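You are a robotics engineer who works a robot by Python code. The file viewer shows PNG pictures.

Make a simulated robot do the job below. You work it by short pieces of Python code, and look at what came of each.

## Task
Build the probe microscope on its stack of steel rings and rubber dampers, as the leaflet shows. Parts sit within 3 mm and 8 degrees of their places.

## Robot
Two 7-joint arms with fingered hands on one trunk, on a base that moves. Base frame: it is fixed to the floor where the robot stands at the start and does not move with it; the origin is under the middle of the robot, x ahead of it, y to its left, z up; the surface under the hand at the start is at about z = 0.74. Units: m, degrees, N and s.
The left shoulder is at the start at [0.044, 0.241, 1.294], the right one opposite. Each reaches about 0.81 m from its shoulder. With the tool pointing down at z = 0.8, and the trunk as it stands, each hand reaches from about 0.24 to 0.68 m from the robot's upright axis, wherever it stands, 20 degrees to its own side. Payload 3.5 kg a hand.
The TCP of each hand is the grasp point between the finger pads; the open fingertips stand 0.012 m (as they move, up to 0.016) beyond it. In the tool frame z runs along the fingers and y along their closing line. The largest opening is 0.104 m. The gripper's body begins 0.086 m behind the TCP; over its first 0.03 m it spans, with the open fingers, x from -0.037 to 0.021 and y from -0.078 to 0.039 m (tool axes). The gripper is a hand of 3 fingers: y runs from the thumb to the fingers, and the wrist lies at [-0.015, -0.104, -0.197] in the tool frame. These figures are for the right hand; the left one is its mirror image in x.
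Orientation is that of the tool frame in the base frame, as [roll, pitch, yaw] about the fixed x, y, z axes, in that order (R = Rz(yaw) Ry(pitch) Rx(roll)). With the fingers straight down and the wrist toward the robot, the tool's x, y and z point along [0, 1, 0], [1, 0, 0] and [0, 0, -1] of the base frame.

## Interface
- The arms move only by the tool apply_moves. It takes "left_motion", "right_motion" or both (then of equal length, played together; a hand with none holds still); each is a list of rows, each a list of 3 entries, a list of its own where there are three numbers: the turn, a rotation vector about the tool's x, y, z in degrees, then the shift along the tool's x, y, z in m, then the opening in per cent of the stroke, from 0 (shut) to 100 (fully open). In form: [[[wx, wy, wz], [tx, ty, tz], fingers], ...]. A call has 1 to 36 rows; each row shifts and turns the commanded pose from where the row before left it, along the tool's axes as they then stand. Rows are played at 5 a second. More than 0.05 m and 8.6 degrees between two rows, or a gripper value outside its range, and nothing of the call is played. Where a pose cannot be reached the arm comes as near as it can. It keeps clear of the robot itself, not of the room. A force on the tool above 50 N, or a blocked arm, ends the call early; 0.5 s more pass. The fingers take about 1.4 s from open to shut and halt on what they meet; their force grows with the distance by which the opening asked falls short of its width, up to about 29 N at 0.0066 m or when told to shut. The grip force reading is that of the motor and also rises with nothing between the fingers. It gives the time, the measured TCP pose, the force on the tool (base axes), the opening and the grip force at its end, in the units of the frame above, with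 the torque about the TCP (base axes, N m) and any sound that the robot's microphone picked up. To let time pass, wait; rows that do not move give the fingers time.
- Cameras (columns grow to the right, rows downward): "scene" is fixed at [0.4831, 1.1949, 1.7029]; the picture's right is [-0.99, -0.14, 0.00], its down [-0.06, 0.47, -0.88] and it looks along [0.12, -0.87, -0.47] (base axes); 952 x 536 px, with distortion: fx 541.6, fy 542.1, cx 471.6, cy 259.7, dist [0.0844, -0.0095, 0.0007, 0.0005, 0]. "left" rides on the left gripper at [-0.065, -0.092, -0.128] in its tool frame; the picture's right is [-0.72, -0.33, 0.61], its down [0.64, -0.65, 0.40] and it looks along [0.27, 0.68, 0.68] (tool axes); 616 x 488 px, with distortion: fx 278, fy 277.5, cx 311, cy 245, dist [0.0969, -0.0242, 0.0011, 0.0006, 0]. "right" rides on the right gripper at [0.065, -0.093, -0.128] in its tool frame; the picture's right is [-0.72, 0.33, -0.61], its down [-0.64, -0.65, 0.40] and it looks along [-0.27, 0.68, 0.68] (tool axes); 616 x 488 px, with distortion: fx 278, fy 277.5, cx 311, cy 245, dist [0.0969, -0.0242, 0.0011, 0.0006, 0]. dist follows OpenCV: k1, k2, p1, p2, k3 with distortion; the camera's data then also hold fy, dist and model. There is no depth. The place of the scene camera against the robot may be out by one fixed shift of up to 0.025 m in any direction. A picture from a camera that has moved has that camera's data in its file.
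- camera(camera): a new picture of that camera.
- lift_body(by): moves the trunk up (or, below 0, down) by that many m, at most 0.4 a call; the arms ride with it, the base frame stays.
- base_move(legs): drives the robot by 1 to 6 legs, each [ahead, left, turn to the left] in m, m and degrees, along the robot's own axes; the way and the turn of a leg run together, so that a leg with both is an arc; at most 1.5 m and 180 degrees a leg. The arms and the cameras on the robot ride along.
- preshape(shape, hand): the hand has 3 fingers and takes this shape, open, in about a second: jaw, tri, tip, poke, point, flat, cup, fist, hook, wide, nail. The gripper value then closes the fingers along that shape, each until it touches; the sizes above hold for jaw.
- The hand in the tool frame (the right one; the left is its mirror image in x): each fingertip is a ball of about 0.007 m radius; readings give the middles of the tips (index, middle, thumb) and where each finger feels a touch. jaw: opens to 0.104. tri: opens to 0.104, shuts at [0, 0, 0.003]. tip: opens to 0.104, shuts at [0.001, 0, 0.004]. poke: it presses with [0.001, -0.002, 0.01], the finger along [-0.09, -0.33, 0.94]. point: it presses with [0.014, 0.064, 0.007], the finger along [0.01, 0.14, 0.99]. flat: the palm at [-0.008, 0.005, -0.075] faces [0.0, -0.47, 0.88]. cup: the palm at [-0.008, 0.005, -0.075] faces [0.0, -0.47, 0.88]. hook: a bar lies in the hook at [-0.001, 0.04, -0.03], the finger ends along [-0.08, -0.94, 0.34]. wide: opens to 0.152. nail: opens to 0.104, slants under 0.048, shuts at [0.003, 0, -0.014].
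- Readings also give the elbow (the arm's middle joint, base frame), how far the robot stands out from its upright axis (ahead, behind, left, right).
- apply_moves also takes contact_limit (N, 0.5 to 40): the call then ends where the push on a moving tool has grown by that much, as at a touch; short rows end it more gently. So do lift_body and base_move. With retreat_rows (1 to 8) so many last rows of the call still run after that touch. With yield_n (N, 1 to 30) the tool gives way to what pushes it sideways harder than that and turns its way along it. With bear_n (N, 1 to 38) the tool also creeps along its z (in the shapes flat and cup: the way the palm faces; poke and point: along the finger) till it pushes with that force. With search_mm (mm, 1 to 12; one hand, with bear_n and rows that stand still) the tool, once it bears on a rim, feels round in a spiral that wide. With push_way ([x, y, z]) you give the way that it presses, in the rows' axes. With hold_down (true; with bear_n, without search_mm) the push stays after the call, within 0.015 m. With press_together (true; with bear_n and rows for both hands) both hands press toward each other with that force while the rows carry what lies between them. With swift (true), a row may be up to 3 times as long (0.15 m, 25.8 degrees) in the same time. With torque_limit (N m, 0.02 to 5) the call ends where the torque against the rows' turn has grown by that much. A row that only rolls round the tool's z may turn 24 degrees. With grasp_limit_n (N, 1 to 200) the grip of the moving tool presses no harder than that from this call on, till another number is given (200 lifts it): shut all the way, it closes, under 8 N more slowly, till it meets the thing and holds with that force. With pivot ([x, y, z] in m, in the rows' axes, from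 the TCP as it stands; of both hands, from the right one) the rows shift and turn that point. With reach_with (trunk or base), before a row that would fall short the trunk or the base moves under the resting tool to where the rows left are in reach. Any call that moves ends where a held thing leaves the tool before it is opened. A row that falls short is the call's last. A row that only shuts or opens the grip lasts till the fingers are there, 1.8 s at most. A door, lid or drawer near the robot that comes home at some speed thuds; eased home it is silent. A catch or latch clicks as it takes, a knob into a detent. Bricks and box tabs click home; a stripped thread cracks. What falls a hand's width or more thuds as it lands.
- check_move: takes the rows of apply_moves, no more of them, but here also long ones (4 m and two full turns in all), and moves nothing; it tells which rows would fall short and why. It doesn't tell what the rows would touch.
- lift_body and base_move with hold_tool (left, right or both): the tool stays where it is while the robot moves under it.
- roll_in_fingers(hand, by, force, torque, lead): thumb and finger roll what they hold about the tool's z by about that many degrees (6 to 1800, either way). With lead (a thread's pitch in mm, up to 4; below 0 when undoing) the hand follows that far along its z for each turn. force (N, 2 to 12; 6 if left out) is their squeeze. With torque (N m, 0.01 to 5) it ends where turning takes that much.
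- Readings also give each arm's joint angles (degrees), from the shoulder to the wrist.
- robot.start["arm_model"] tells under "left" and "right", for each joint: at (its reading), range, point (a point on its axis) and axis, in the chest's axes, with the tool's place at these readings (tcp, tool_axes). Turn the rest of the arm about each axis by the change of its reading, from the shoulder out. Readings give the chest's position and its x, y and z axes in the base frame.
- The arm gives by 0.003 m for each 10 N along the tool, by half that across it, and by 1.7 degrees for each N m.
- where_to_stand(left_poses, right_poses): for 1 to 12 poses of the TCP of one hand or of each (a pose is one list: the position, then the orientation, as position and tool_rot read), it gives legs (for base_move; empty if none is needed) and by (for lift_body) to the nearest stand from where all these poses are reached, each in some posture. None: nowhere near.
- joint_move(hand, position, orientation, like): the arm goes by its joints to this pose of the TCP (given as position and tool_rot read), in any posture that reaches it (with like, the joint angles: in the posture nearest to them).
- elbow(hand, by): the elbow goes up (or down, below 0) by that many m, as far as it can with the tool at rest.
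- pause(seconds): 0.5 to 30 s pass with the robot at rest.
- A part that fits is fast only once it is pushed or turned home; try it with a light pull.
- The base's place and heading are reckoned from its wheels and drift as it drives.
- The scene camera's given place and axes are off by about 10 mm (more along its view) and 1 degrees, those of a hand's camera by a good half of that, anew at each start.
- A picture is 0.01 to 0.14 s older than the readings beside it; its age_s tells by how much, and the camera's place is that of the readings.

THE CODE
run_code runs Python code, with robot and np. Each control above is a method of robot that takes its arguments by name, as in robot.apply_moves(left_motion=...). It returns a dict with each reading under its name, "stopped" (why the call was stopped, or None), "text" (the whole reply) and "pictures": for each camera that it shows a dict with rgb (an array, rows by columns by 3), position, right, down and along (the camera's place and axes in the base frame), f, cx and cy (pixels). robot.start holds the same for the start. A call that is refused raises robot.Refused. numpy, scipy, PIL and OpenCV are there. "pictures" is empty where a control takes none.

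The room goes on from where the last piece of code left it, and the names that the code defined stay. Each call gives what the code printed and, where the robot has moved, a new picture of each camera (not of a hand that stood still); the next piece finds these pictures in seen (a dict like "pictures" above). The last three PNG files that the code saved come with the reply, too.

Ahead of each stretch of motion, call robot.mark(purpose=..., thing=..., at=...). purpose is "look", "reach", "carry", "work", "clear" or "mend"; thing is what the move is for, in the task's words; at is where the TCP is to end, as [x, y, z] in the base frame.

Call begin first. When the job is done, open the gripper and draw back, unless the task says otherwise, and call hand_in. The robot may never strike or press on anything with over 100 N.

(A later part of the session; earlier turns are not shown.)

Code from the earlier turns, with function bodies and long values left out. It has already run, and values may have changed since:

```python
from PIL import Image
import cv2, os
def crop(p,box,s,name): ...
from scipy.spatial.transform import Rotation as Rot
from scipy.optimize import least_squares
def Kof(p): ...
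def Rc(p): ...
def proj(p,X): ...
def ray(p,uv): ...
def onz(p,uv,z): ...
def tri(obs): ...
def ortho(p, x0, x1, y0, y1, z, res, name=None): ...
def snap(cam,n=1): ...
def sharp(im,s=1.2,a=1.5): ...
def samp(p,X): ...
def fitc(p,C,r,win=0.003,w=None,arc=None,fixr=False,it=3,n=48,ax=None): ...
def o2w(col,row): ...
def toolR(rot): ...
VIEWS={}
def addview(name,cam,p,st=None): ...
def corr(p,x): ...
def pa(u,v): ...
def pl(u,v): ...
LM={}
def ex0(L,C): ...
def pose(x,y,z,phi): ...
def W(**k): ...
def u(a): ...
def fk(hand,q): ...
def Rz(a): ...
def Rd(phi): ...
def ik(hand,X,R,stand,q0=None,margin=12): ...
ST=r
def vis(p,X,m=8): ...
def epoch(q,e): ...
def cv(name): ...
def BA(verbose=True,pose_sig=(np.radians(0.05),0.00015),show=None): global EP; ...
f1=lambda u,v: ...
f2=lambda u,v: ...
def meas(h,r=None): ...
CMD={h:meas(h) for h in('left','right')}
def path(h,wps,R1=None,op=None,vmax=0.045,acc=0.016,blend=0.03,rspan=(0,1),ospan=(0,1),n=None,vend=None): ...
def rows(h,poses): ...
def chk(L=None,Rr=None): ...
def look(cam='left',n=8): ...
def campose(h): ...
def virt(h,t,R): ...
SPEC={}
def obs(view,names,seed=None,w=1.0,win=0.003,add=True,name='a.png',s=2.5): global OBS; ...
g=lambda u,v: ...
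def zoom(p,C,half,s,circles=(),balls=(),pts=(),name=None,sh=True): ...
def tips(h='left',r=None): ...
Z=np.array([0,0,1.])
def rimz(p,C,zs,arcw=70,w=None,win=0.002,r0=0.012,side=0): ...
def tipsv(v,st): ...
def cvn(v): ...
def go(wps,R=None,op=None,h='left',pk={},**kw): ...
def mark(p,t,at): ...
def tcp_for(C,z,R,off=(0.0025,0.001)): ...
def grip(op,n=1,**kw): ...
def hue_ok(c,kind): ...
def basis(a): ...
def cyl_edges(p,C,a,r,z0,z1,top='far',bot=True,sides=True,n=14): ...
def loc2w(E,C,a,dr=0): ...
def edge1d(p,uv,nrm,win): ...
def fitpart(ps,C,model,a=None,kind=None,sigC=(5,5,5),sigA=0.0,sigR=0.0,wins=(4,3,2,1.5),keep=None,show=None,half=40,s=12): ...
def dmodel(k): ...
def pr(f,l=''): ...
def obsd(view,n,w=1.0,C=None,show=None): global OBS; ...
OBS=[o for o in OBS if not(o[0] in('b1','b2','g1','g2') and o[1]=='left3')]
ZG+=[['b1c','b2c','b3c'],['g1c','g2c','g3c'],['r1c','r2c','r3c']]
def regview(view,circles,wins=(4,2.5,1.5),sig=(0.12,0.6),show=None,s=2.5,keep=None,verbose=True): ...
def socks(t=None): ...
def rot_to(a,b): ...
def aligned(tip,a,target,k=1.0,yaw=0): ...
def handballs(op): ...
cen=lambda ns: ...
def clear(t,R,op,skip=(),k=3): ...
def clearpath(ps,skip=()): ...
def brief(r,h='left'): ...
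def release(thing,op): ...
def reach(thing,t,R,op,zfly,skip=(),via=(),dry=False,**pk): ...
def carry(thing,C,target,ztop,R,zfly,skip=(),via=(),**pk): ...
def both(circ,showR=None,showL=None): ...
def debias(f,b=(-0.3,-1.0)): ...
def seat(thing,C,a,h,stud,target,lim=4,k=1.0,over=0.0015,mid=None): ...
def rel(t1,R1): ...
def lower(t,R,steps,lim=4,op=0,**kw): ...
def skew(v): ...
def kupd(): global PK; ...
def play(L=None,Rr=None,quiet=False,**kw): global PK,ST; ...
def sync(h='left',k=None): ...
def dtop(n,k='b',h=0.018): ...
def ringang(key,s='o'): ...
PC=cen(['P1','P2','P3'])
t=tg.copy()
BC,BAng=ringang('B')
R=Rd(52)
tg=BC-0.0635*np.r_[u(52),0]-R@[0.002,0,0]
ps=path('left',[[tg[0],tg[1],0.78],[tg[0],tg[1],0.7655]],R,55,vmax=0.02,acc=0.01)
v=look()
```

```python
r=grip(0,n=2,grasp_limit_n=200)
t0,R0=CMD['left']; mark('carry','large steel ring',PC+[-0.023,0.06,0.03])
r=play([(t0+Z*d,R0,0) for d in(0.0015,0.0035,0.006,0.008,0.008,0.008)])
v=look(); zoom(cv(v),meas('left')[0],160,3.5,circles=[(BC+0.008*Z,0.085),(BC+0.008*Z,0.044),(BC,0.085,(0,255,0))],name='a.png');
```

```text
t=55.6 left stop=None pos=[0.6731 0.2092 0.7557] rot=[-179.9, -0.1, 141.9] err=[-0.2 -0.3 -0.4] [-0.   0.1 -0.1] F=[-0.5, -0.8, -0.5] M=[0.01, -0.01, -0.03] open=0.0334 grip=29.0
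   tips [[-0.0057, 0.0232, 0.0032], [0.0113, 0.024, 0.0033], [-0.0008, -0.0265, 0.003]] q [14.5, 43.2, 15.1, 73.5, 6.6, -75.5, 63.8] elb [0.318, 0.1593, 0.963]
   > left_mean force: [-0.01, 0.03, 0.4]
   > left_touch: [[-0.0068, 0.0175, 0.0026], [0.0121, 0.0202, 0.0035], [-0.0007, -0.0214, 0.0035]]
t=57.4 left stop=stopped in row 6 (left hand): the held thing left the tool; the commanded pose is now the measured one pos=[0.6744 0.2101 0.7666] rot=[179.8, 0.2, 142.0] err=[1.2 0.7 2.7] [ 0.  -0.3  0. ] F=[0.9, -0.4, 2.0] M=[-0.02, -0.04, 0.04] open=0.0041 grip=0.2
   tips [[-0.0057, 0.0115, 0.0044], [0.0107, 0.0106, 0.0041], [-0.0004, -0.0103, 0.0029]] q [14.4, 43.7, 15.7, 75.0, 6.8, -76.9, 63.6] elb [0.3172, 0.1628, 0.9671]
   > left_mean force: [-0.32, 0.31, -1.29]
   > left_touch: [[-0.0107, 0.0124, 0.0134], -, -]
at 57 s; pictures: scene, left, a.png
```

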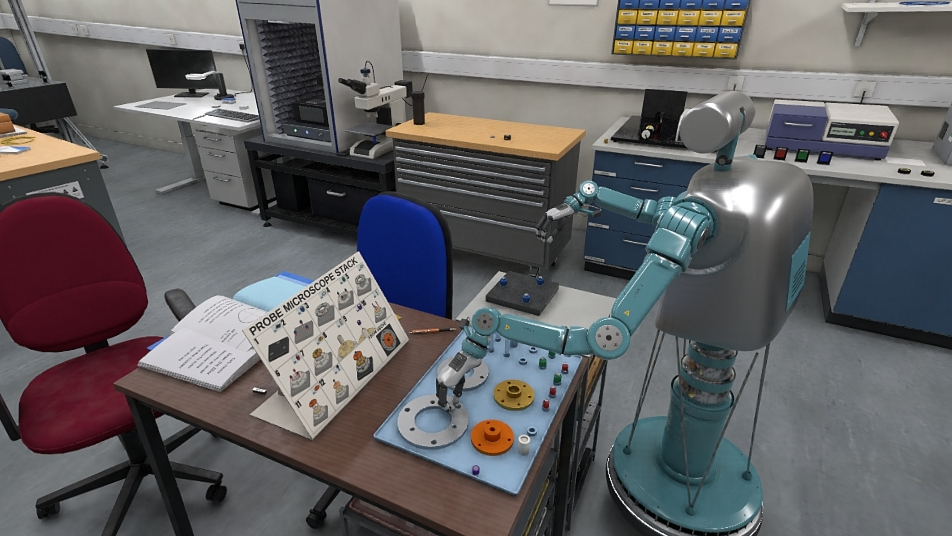

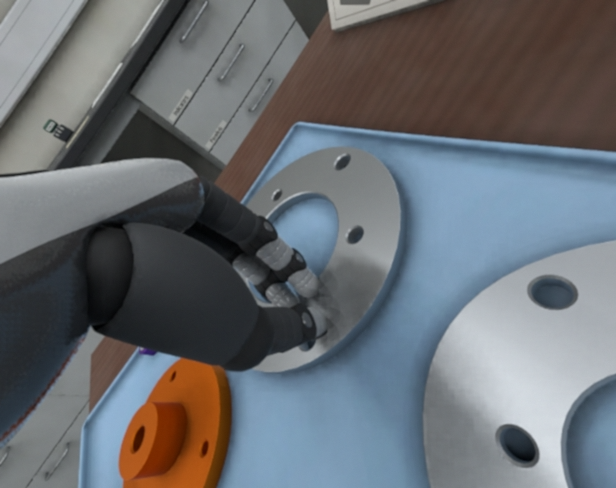

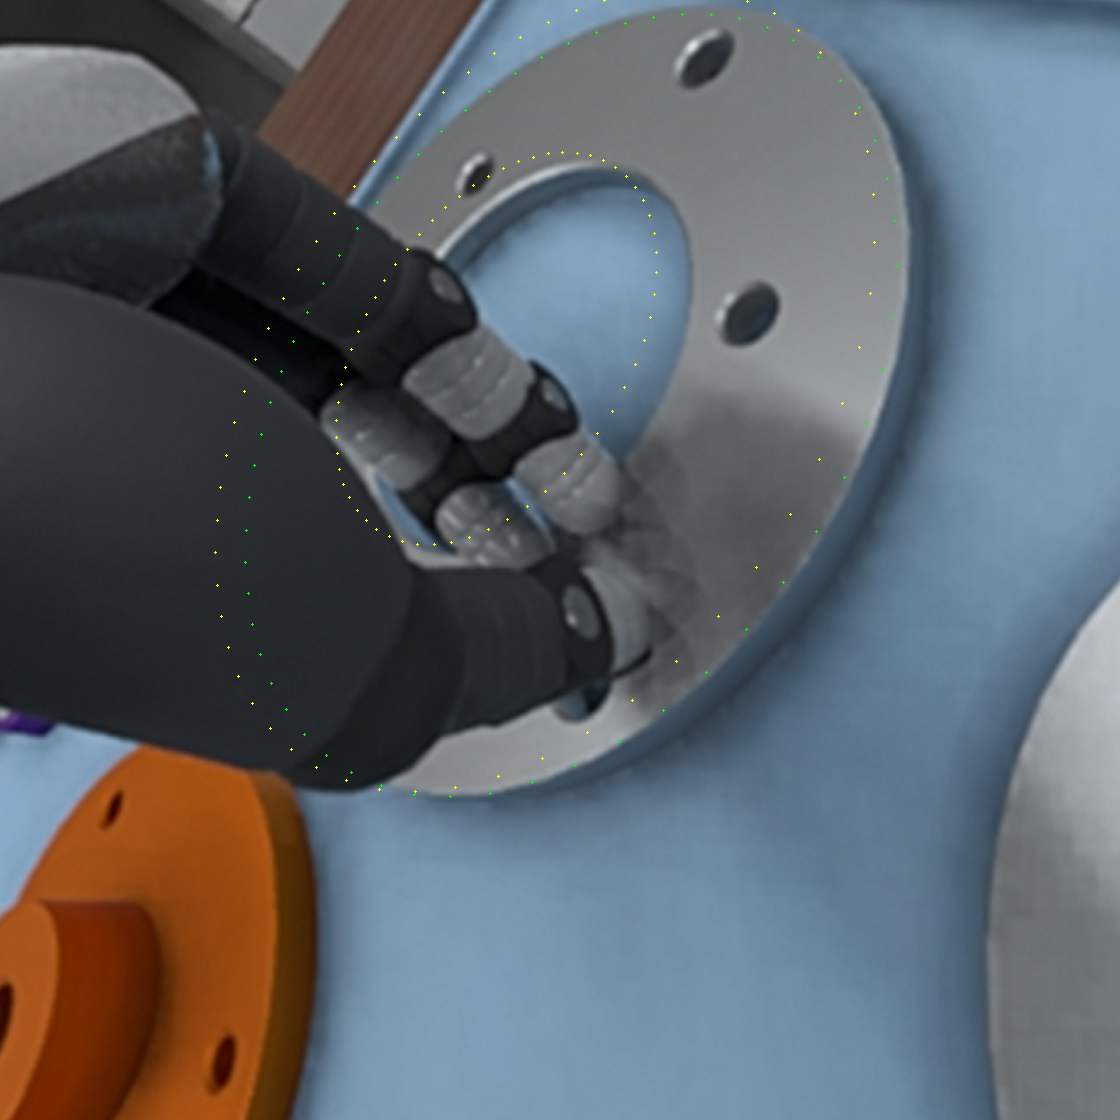

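```python
print(r['text'])
RING={'B':dict(ro=0.085,ri=0.044,Ro=0.072,Ri=0.057,ho=0.0065,hi=0.0057),'S':dict(ro=0.069,ri=0.0295,Ro=0.057,Ri=0.041,ho=0.0059,hi=0.005),'Y':dict(ro=0.052,ri=None,Ro=0.0412,Ri=0.040,ho=0.005,hi=0.004)}
def ringpts(key,p,C,Rm,thick=0.009,bottom=False):
    d=RING[key]; E=[]
    def circ(c,r,n,tag,arc=None,z=0):
        a=np.linspace(0,2*np.pi,n,endpoint=False) if arc is None else np.linspace(*arc,n)
        for t in a: E.append((c[0]+r*np.cos(t),c[1]+r*np.sin(t),z,np.cos(t),np.sin(t),tag))
    circ((0,0),d['ro'],90,0)
    if d.get('ri'): circ((0,0),d['ri'],50,1)
    for k in range(3):
        circ(d['Ro']*u(120*k),d['ho'],16,2)
        if d.get('Ri'): circ(d['Ri']*u(120*k+60),d['hi'],14,3)
    return np.array(E)
def fitring(key,ps,C,ang,tilt=(0,0),sigC=(4,4,4),sigT=2.0,sigY=3.0,wins=(6,4,2.5,1.5),show=None,mask=None,s=2.5,kind=None):
    """C: centre of the top face; ang: azimuth of an outer hole; tilt: axis lean toward +x,+y in degrees"""
    x0=np.r_[C,np.radians([tilt[0],tilt[1],ang])]; x=np.zeros(10); sg=np.r_[np.array(sigC)*1e-3,np.radians([sigT,sigT,sigY]),[0.0003]*4]+1e-7
    def st(x):
        y=x0+x[:6]; a=np.array([y[3],y[4],1.]); a/=np.linalg.norm(a); return y[:3],rot_to(Z,a)@Rz(np.degrees(y[5]))
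    def W(E,x):
        C,Rm=st(x); U=np.c_[E[:,3:5],np.zeros(len(E))]; return C+(E[:,:3]+U*x[6+E[:,5].astype(int)][:,None])@Rm.T,U@Rm.T,Rm[:,2]
    for win in wins:
        D=[]
        for p in ps:
            E=ringpts(key,p,*st(x)); X,U,a=W(E,x); uv=proj(p,X); t=proj(p,X+np.cross(a,U)*1e-4)-uv; t/=np.linalg.norm(t,axis=1)[:,None]; nr=np.c_[-t[:,1],t[:,0]]
            nr*=np.sign(((proj(p,X+U*1e-4)-uv)*nr).sum(1))[:,None]; nr[E[:,5]>0]*=-1   # normal points off the top face
            off,ok,ci,co=edge1d(p,uv,nr,win); ok&=((X-p['position'])@p['along']>0.03)
            if key in'BS': ok&=(ci.max(1)-ci.min(1)<0.16*ci.max(1))&(ci.mean(1)>55)
            else: ok&=hue_ok(ci,'y' if key=='Y' else 'o')
            ok&=(E[:,5]<2)|(ci.mean(1)>co.mean(1)+8)
            if mask: ok&=mask(p,X,uv)
            D.append((p,E[ok],(uv+nr*off[:,None])[ok],nr[ok]))
        def res(x): return [((proj(p,W(E,x)[0])-m)*nr).sum(1) if len(E) else np.zeros(0) for p,E,m,nr in D]
        def f(x):
            r=np.concatenate(res(x))/0.3; return np.r_[r/np.sqrt(np.sqrt(1+(r/(win*0.8))**2)*np.sqrt(1+(r/(win*2))**2)),x/sg]
        o=least_squares(f,x,x_scale=np.r_[[1e-3]*3,.01,.01,.01,[1e-3]*4]); x=o.x
    C,Rm=st(x); sd=np.sqrt(np.diag(np.linalg.inv(o.jac.T@o.jac))); rs=res(x); y=x0+x[:6]
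    if show:
        ims=[]
        for (p,E,m,nr),e in zip(D,rs):
            al=proj(p,W(ringpts(key,p,C,Rm),x)[0]); lo=np.clip(al.min(0)-12,0,None); hi=np.minimum(al.max(0)+12,p['rgb'].shape[1::-1]); k=780/max(hi-lo)
            M=np.float32([[k,0,-lo[0]*k],[0,k,-lo[1]*k]]); im=cv2.warpAffine(p['rgb'],M,(780,780),flags=cv2.INTER_CUBIC)
            for q in al: cv2.circle(im,tuple(int(round(c)) for c in (q-lo)*k),1,(255,255,0),-1)
            for q,ee in zip(m,e): cv2.circle(im,tuple(int(round(c)) for c in (q-lo)*k),2,(0,255,0) if abs(ee)<0.6 else (255,0,0),-1)
            ims.append(im)
        Image.fromarray(np.hstack(ims)).save(show)
    out=dict(C=C,R=Rm,a=Rm[:,2],ang=np.degrees(y[5]),tilt=np.degrees(y[3:5]))
    print('ring',key,C,'ang',round(out['ang'],2),'tilt',out['tilt'].round(2),'dr',(x[6:]*1e3).round(2),'n',[len(e) for e in rs],'mad',[float(np.median(np.abs(e)).round(2)) for e in rs if len(e)],'sd',(sd[:3]*1e3).round(2),np.degrees(sd[3:6]).round(2))
    return out
def handmask(p,X,uv):
    """drops points hidden by the left hand"""
    t,R=meas('left'); op=ST['left_opening']/0.104*100+4; B=handballs(op)[:-3]; B=np.vstack([B,[(0,-0.02,-0.10,0.025),(0.005,0.025,-0.085,0.02)]]); Cb=B[:,:3]@R.T+t
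    d=X-p['position']; L=np.linalg.norm(d,axis=1); d=d/L[:,None]; e=Cb-p['position']; s=d@e.T
    dist=np.sqrt(np.maximum((e**2).sum(1)[None]-s**2,0)); return ~(((dist<B[:,3]+0.0015)&(s<L[:,None]+0.004)&(s>0)).any(1))
def ringcirc(key,C,ang): 
    d=RING[key]; return [(C,d['ro'],0,0.7)]+([(C,d['ri'],0,0.7)] if d['ri'] else [])+[(C+np.r_[d['Ro']*u(ang+120*k),0],d['ho'],-1,1) for k in range(3)]+[(C+np.r_[d['Ri']*u(ang+60+120*k),0],d['hi'],-1,1) for k in range(3)]
SC,SAng=ringang('S')
p=regview(v,ringcirc('S',SC,SAng),sig=(0.2,0.7),wins=(6,4,2,1.5))
fB=fitring('B',[p],BC,BAng,sigC=(4,4,0.2),sigT=0.05,wins=(9,6,4,2.5,1.5),mask=handmask,show='a.png'); print((fB['C']-BC)*1e3)
```

```text
time_s: 57.4
left_position: [0.6744, 0.2101, 0.7666]
left_tool_rot: [179.8, 0.2, 142.0]
left_force: [0.9, -0.4, 2.0]
left_mean force: [-0.32, 0.31, -1.29]
left_moment: [-0.02, -0.04, 0.04]
left_opening: 0.0041
left_finger_force: 0.2
left_shape: jaw
left_fingertips: [[-0.0057, 0.0115, 0.0044], [0.0107, 0.0106, 0.0041], [-0.0004, -0.0103, 0.0029]]
left_touch: [[-0.0107, 0.0124, 0.0134], -, -]
left_joint angles: [14.4, 43.7, 15.7, 75.0, 6.8, -76.9, 63.6]
left_elbow: [0.3172, 0.1628, 0.9671]
right_position: [0.4751, -0.5276, 0.8727]
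right_tool_rot: [156.0, -0.4, 125.8]
right_force: [-0.1, 0.1, 0.1]
right_mean force: [0.33, 0.04, -0.24]
right_moment: [0.0, 0.0, 0.0]
right_opening: 0.0147
right_finger_force: 0.0
right_shape: jaw
right_fingertips: [[0.0062, 0.0156, 0.0038], [-0.0109, 0.015, 0.0044], [0.0002, -0.0159, 0.003]]
right_joint angles: [51.0, 15.9, -28.5, 70.8, 76.6, -61.6, -52.5]
right_elbow: [0.0712, -0.582, 0.9728]
left joints allow a turn about the tool's z of: [100.0, -60.0]
trunk travel left (down, up): [-0.269, 0.485]
robot x, y, heading: [-0.0192, -0.167, -30.7]
stands out: [0.644, 0.24, 0.729, 0.381]
chest position: [0.0287, -0.1929, 1.1757]
chest axes: [[0.8494, -0.505, -0.1534], [0.5111, 0.8595, 0.0001], [0.1318, -0.0785, 0.9882]]
stopped in row 6 (left hand): the held thing left the tool; the commanded pose is now the measured one
reg left26 [-0.08  0.04 -0.14] [-0.5 -0.1  0.3] n [19, 16] mad 0.56
ring B [0.7124 0.2598 0.7543] ang -17.01 tilt [-0.04 -0.02] dr [ 0.34  0.55 -0.27 -0.36] n [121] mad [0.24] sd [0.08 0.17 0.15] [0.04 0.04 0.09]
[ 1.7122 -0.7141  0.3404]
at 57 s; pictures: a.png
```

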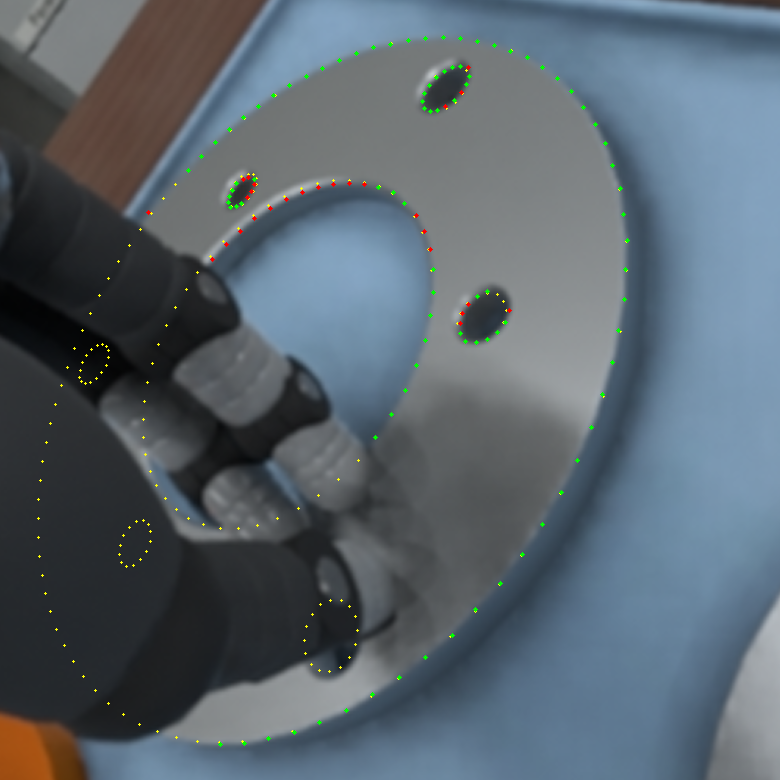

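```python
BC=fB['C'].copy(); BC[2]=0.7539; BAng=fB['ang']; R=Rd(52); tg=BC-0.0635*np.r_[u(52),0]-R@[0.002,0,0]; tg[2]=0.756
mark('mend','large steel ring',tg)
t0,R0=CMD['left']; up=np.r_[tg[:2],0.7705]
r=play([(t0+0.003*Z,R0,8),(up,R,30),(up,R,53),(up,R,53),(up-0.004*Z,R,53),(up-0.009*Z,R,53)])
r=play([(np.r_[tg[:2],z],R,53) for z in (0.759,0.7575,0.756,0.7545,0.753)],contact_limit=3.0)
r=grip(0,n=4,grasp_limit_n=20,bear_n=4)
```

```text
t=59.7 left stop=None pos=[0.6738 0.2095 0.762 ] rot=[179.9, 0.1, 142.0] err=[-1.1  0.9  0.5] [ 0.  -0.1  0. ] F=[0.8, -0.4, -0.1] M=[0.04, 0.03, 0.0] open=0.0527 grip=0.1
   tips [[-0.0058, 0.0336, 0.0046], [0.0109, 0.0342, 0.0053], [0.0002, -0.0366, 0.004]] q [14.9, 43.3, 15.2, 73.9, 6.5, -76.2, 63.6] elb [0.3229, 0.1602, 0.9628]
t=61.2 left stop=stopped in row 5 (left hand): the force on the tool changed by as much as was asked; the commanded pose now lies on the row's line, as far along as the tool got pos=[0.6751 0.2081 0.7568] rot=[179.9, 0.1, 142.0] err=[ 0.2 -0.5  3.8] [ 0.  -0.1  0. ] F=[0.4, 0.1, -0.2] M=[0.02, -0.01, 0.01] open=0.0545 grip=0.1
   tips [[-0.0058, 0.0336, 0.0046], [0.0099, 0.0341, 0.0042], [0.0002, -0.0366, 0.004]] q [15.1, 42.9, 15.0, 73.1, 6.0, -75.4, 63.9] elb [0.3196, 0.1565, 0.9603]
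   > left_touch: [-, [0.01, 0.0341, 0.0115], -]
t=62.9 left stop=None pos=[0.6752 0.208  0.7567] rot=[180.0, 0.1, 142.2] err=[ 0.1 -0.1 -0.1] [-0.1 -0.1  0.2] F=[-0.5, 0.8, 4.5] M=[-0.13, 0.03, 0.07] open=0.0332 grip=20.2
   tips [[-0.0055, 0.0214, 0.0043], [0.0117, 0.023, 0.0041], [0.0002, -0.0276, 0.003]] q [15.3, 42.9, 15.0, 72.9, 6.1, -75.3, 63.8] elb [0.3189, 0.1599, 0.9599]
   > left_mean force: [-0.45, -0.02, 4.27]
   > left_touch: [[-0.0071, 0.018, 0.0044], [0.0117, 0.0191, 0.004], [-0.0004, -0.024, 0.0048]]
at 63 s; pictures: scene, left
```

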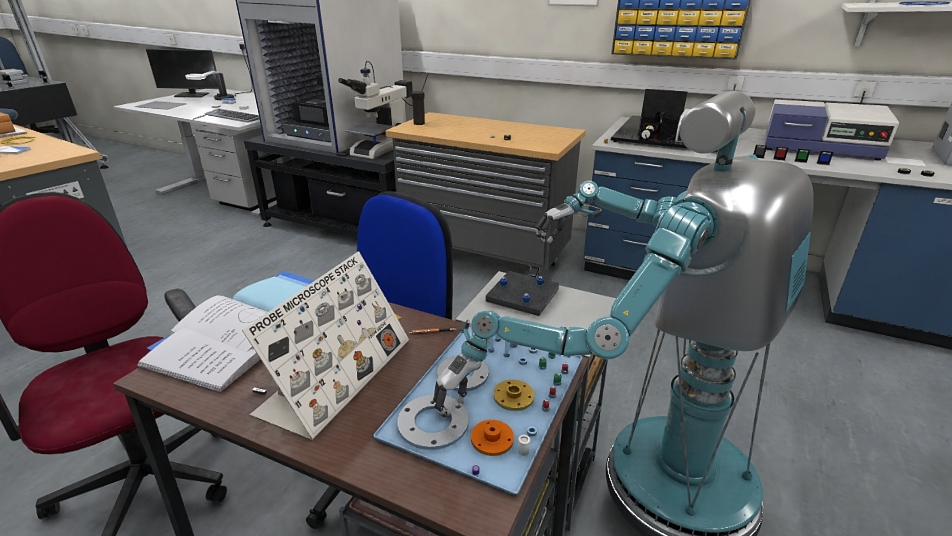

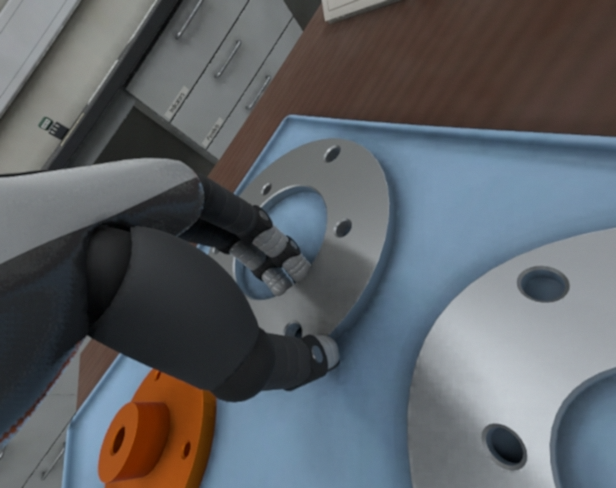

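```python
v_g=look()
def about(t,R,P,axis,deg):
    Q=Rot.from_rotvec(np.array(axis,float)*np.radians(deg)).as_matrix(); return P+Q@(t-P),Q@R
t0,R0=CMD['left']; T0=(t0.copy(),R0.copy()); FE=BC+np.r_[0.085*u(52),-0.009]; AX=np.r_[u(52+90),0]
ps=[(*about(t0,R0,FE,AX,a),0) for a in(0.5,1.1,1.7,1.7,1.7)]; print(ps[-1][0]-t0)
r=play(ps)
v=look(); p=regview(v,ringcirc('S',SC,SAng),sig=(0.2,0.7),wins=(6,4,2,1.5))
f=fitring('B',[p],BC+0.002*Z,BAng,tilt=1.5*u(52),sigC=(1,1,2),sigT=2,mask=handmask,show='a.png')
```

```text
[0.0003 0.0003 0.0044]
t=64.0 left stop=None pos=[0.6753 0.2084 0.7572] rot=[-178.4, -0.1, 142.1] err=[-0.1  0.  -3.9] [0.1 0.  0.1] F=[0.4, 1.2, -4.9] M=[0.11, -0.14, -0.01] open=0.0321 grip=20.0
   tips [[-0.0055, 0.0214, 0.0043], [0.0117, 0.023, 0.0041], [-0.0005, -0.0285, 0.0026]] q [16.0, 43.2, 15.3, 72.1, 7.4, -76.1, 62.6] elb [0.3238, 0.1578, 0.9637]
   > left_mean force: [1.1, 0.35, -3.59]
   > left_touch: [[-0.0072, 0.0179, 0.004], [0.0108, 0.0196, 0.006], [0.0, -0.0229, 0.0023]]
reg left28 [-0.07  0.11 -0.17] [-1.1 -0.2  0.1] n [19, 19] mad 0.57
ring B [0.7121 0.2591 0.7547] ang -16.7 tilt [-0.3  -0.21] dr [-0.31  0.24 -0.29 -0.49] n [120] mad [0.24] sd [0.1  0.21 0.2 ] [0.1  0.09 0.08]
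at 64 s; pictures: scene, a.png
```

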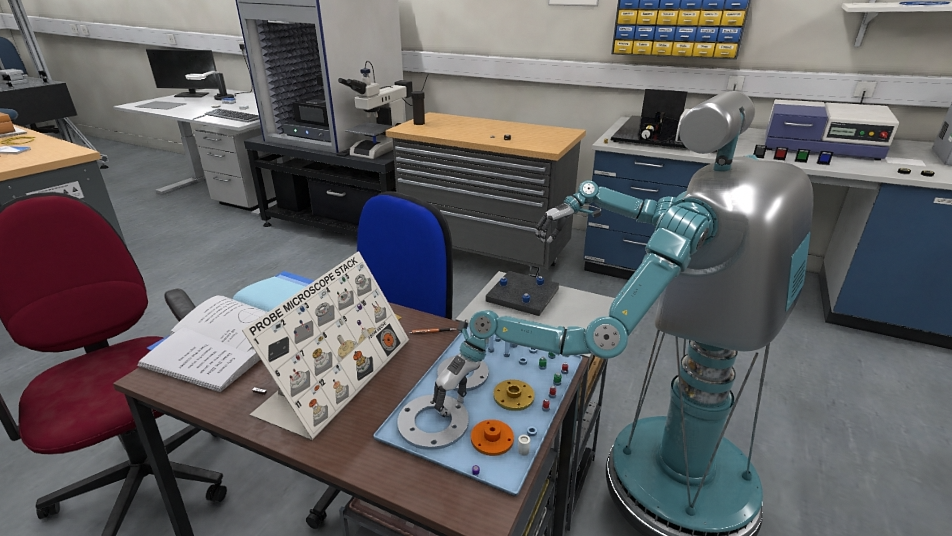

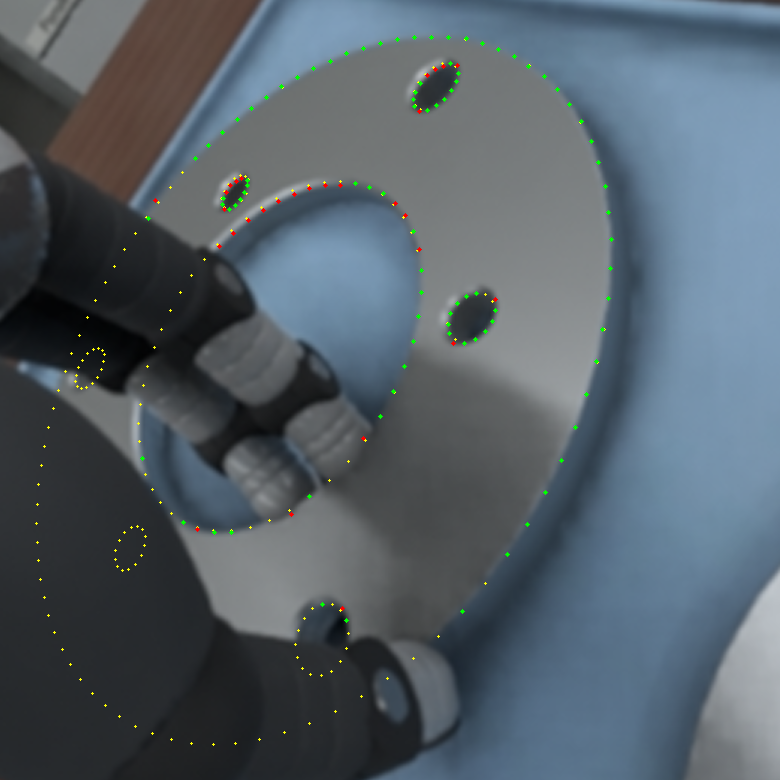

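```python
CMD['left']=(meas('left')[0]+0.001*Z,CMD['left'][1]); t0,R0=CMD['left']
r=play([(*about(t0,R0,FE,AX,a),0) for a in(0.6,1.2,1.2,1.2,1.2)])
v=look(); p=regview(v,ringcirc('S',SC,SAng),sig=(0.2,0.7),wins=(6,4,2,1.5))
f=fitring('B',[p],BC+0.002*Z,BAng,tilt=1.0*u(52),sigC=(1,1,2),sigT=2,mask=handmask,show='a.png')
```

```text
t=65.1 left stop=None pos=[0.6748 0.2098 0.7603] rot=[-177.2, 0.2, 141.7] err=[-0.7  1.2 -1. ] [-0.1 -0.2 -0.3] F=[0.1, 1.4, -6.1] M=[0.1, -0.06, 0.03] open=0.0317 grip=20.6
   tips [[-0.0055, 0.0214, 0.0043], [0.0117, 0.023, 0.0041], [-0.0005, -0.0285, 0.0026]] q [16.3, 43.7, 15.9, 71.9, 9.1, -76.6, 61.2] elb [0.3263, 0.1566, 0.9633]
   > left_mean force: [0.28, 1.0, -6.17]
   > left_touch: [[-0.0071, 0.0177, 0.0033], [0.0109, 0.0183, 0.0035], [0.0001, -0.0228, 0.0033]]
reg left29 [-0.1   0.12  0.2 ] [ 0.5 -0.7  1.2] n [22, 12] mad 0.51
ring B [0.7121 0.2608 0.7553] ang -16.54 tilt [0.31 0.72] dr [-0.16  0.34 -0.36 -0.56] n [121] mad [0.22] sd [0.1  0.21 0.21] [0.09 0.08 0.08]
at 65 s; pictures: scene, left, a.png
```

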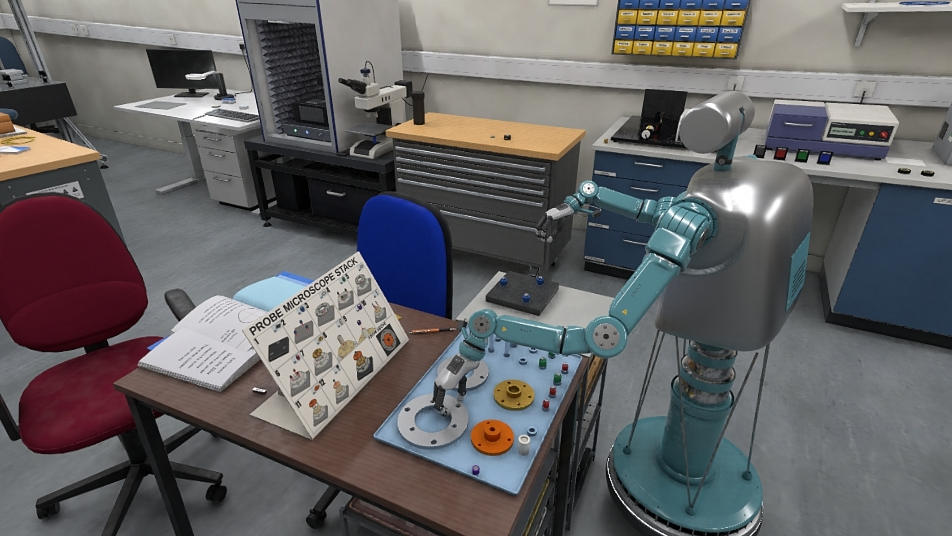

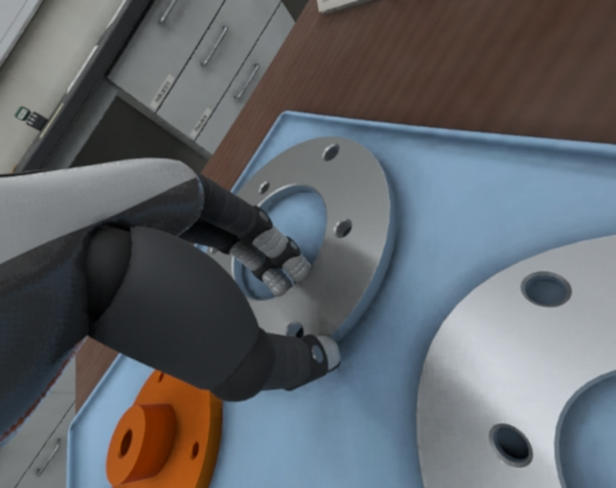

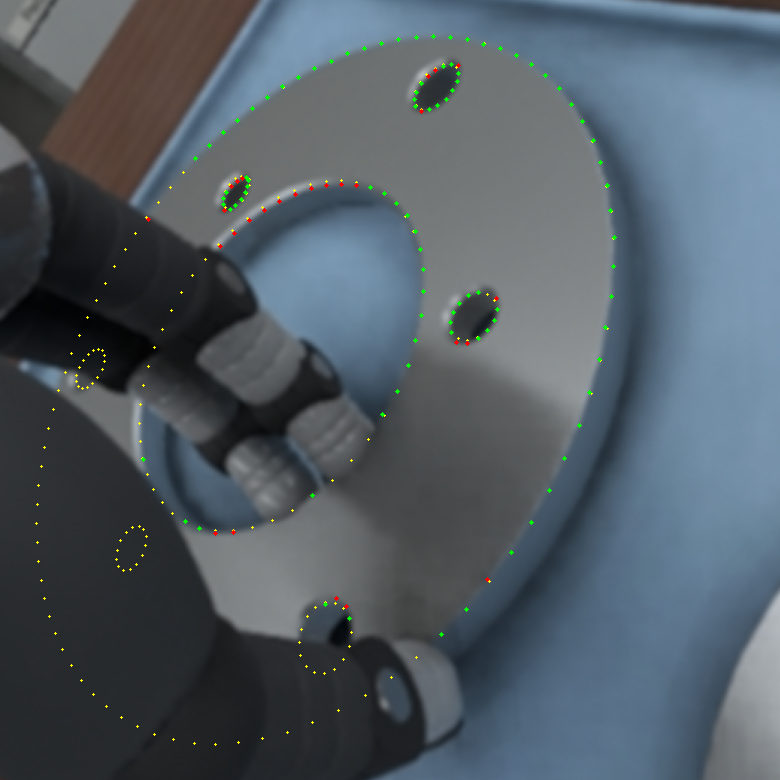

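```python
v1=v; r=robot.pause(seconds=6); ST=r; brief(r); v2=look()
def flow(a,b,pts,win=21):
    g=lambda p:cv2.cvtColor(p['rgb'],cv2.COLOR_RGB2GRAY)
    q,s,e=cv2.calcOpticalFlowPyrLK(g(a),g(b),np.float32(pts).reshape(-1,1,2),None,winSize=(win,win),maxLevel=2,criteria=(3,50,0.001)); return q.reshape(-1,2)-np.float32(pts)
print(flow(VIEWS[v1]['p'],VIEWS[v2]['p'],[(343,228),(331,152),(294,327),(300,270),(330,350),(546,289),(511,444)],15).round(2))
```

```text
t=71.1 left stop=None pos=[0.6747 0.2096 0.7603] rot=[-177.3, 0.3, 141.8] err=[-0.6  0.6 -0.7] [-0.  -0.3 -0.2] F=[-1.3, 0.5, -5.5] M=[0.14, -0.1, 0.07] open=0.0311 grip=20.3
   tips [[-0.0055, 0.0214, 0.0043], [0.0117, 0.023, 0.0041], [-0.0005, -0.0285, 0.0026]] q [16.3, 43.7, 15.9, 71.9, 9.0, -76.6, 61.3] elb [0.3263, 0.1566, 0.9633]
   > left_mean force: [0.08, 0.83, -6.16]
   > left_touch: [[-0.0074, 0.0172, 0.0037], [0.0113, 0.0184, 0.004], [0.0004, -0.0225, 0.0042]]
[[ 0.26 -0.23]
 [ 0.04 -0.04]
 [ 0.45  0.7 ]
 [ 1.26 -0.71]
 [-0.7  -1.57]
 [-2.36 -1.07]
 [ 0.84  0.49]]
at 71 s; pictures: scene
```

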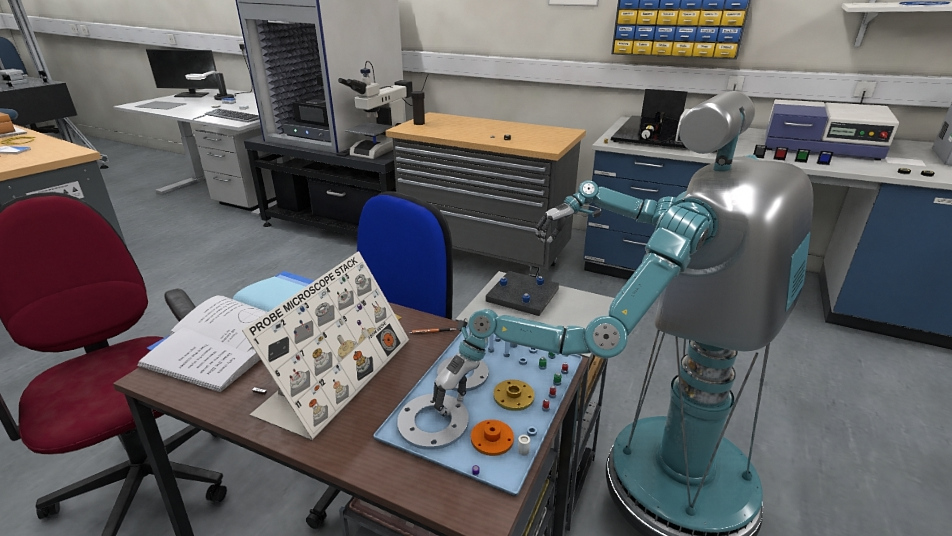

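```python
def hp(p,s=4):
    g=cv2.cvtColor(p['rgb'],cv2.COLOR_RGB2GRAY).astype(np.float32); g=np.log(g+8); g=cv2.GaussianBlur(g,(0,0),0.7)-cv2.GaussianBlur(g,(0,0),s); return g
def flow(a,b,pts,h=10):
    A,B=hp(a),hp(b); out=[]
    for x,y in pts:
        x,y=int(x),int(y); T=A[y-h:y+h+1,x-h:x+h+1]; W=np.float32([[1,0,x-h],[0,1,y-h]])
        try: c,W=cv2.findTransformECC(T,B,W,cv2.MOTION_TRANSLATION,(3,60,1e-5),None,1); out.append((W[0,2]-x+h,W[1,2]-y+h,c))
        except cv2.error: out.append((np.nan,np.nan,0))
    return np.array(out)
print(flow(VIEWS[v1]['p'],VIEWS[v2]['p'],[(343,228),(331,152),(294,327),(300,270),(330,350),(546,289),(511,444),(285,118)]).round(2))
Image.fromarray(np.hstack([np.array(crop(VIEWS[k]['p'],(220,190,400,390),4,'c.png')) for k in(v1,v2)])).save('c.png')
```

```text
[[ 0.21 -0.28  1.  ]
 [ 0.07 -0.13  1.  ]
 [ 0.45 -0.48  0.99]
 [ 0.6  -0.46  0.94]
 [-0.21 -0.56  1.  ]
 [-0.31 -0.08  0.99]
 [-0.93 -0.62  0.99]
 [ 0.02 -0.02  1.  ]]
at 71 s; pictures: c.png
```

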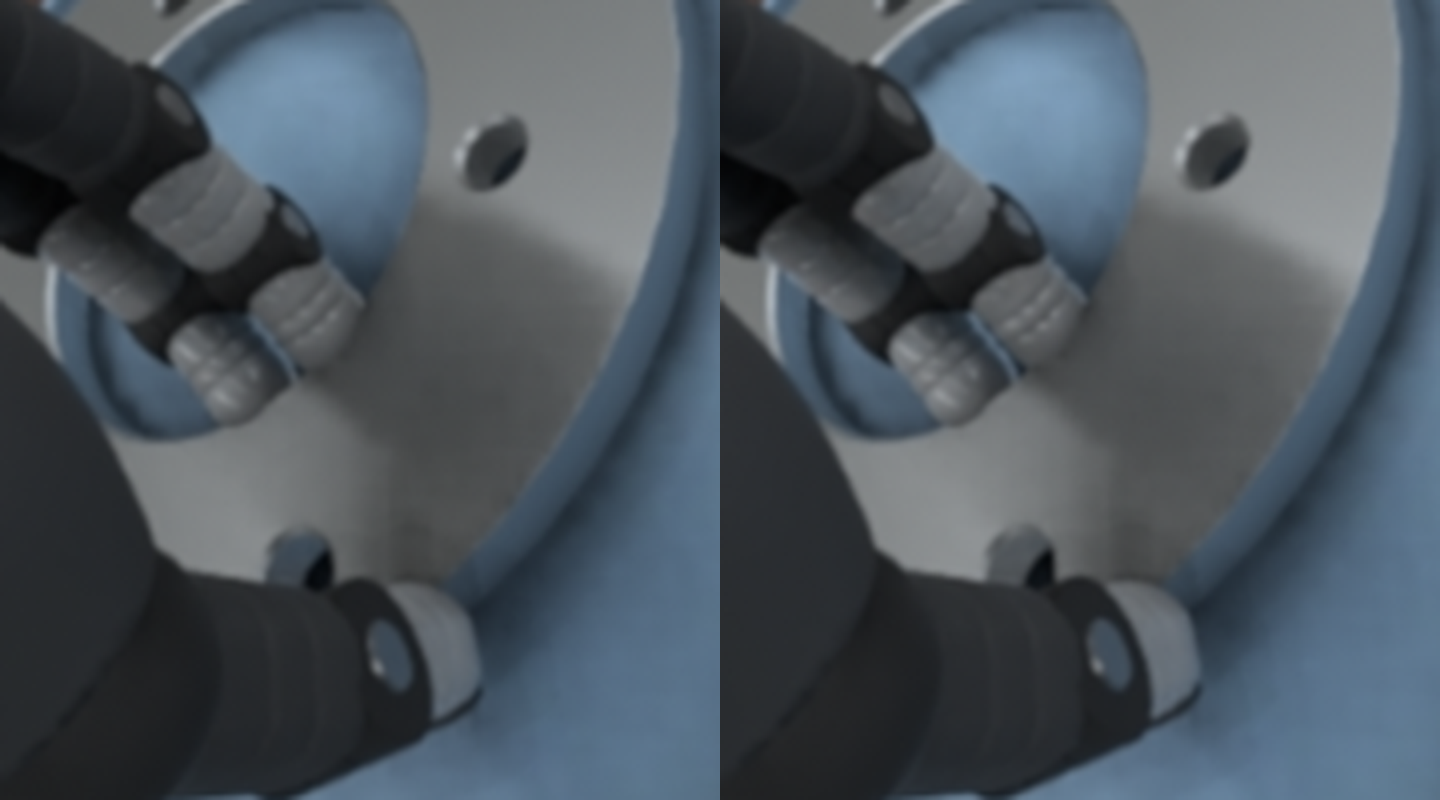

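```python
UU=np.r_[u(-16.8),0]; VV=np.r_[u(73.2),0]
def uvz(X): X=np.atleast_2d(X); return np.c_[X@UU,X@VV,X[:,2]].round(3)
print('table front edge',uvz(onz(cv('left18'),[g(1540,800),g(1000,1015),g(700,1190)],0.74)),uvz(onz(cv('scene'),[(528,523),(560,440)],0.74)))
print('cart',uvz(onz(cv('scene'),[(360+1283/5,260+192/5),(360+1143/5,260+483/5)],0.74)))
X,e=tri([(cv('left'),(389,420)),(cv('left18'),g(1079,1120)),(cv('left19'),g(1057,1124))]); print('black bar end',uvz(X),e)
X,e=tri([(cv('left18'),g(1075,1095)),(cv('left19'),g(1035,1090))]); print(uvz(X),e)
im=ortho(cv('left24'),0.60,0.84,0.14,0.40,0.7485,0.00025); a=np.linspace(0,6.283,120)
for rr,col in((0.085,(255,255,0)),(0.105,(255,0,0))):
    for t in a: cv2.circle(im,(int((0.40-BC[1]-rr*np.sin(t))/0.00025),int((0.84-BC[0]-rr*np.cos(t))/0.00025)),2,col,-1)
Image.fromarray(im).save('a.png')
im=ortho(cv('scene'),0.60,0.84,0.14,0.40,0.7485,0.00025)
for rr,col in((0.085,(255,255,0)),(0.105,(255,0,0))):
    for t in a: cv2.circle(im,(int((0.40-BC[1]-rr*np.sin(t))/0.00025),int((0.84-BC[0]-rr*np.cos(t))/0.00025)),2,col,-1)
Image.fromarray(im).save('b.png')
crop(snap('scene',4),(330,300,780,536),3.4,'c.png')
print('tray corners',uvz(onz(cv('left24'),[g(790,362),g(305,1055)],0.7495)))
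```

```text
table front edge [[0.338 0.268 0.74 ]
 [0.341 0.385 0.74 ]
 [0.336 0.492 0.74 ]] [[0.308 0.602 0.74 ]
 [0.314 0.372 0.74 ]]
cart [[ 0.33  -0.302  0.74 ]
 [ 0.334  0.041  0.74 ]]
black bar end [[ 0.356  0.643 -0.026]] [array([0.2, 1.5]), array([0.2, 1.1]), array([-1. , -3.4])]
[[0.347 0.499 0.376]] [array([0.2, 1. ]), array([-0.2, -1. ])]
tray corners [[0.708 0.553 0.75 ]
 [0.35  0.56  0.75 ]]
at 71 s; pictures: a.png, b.png, c.png
```

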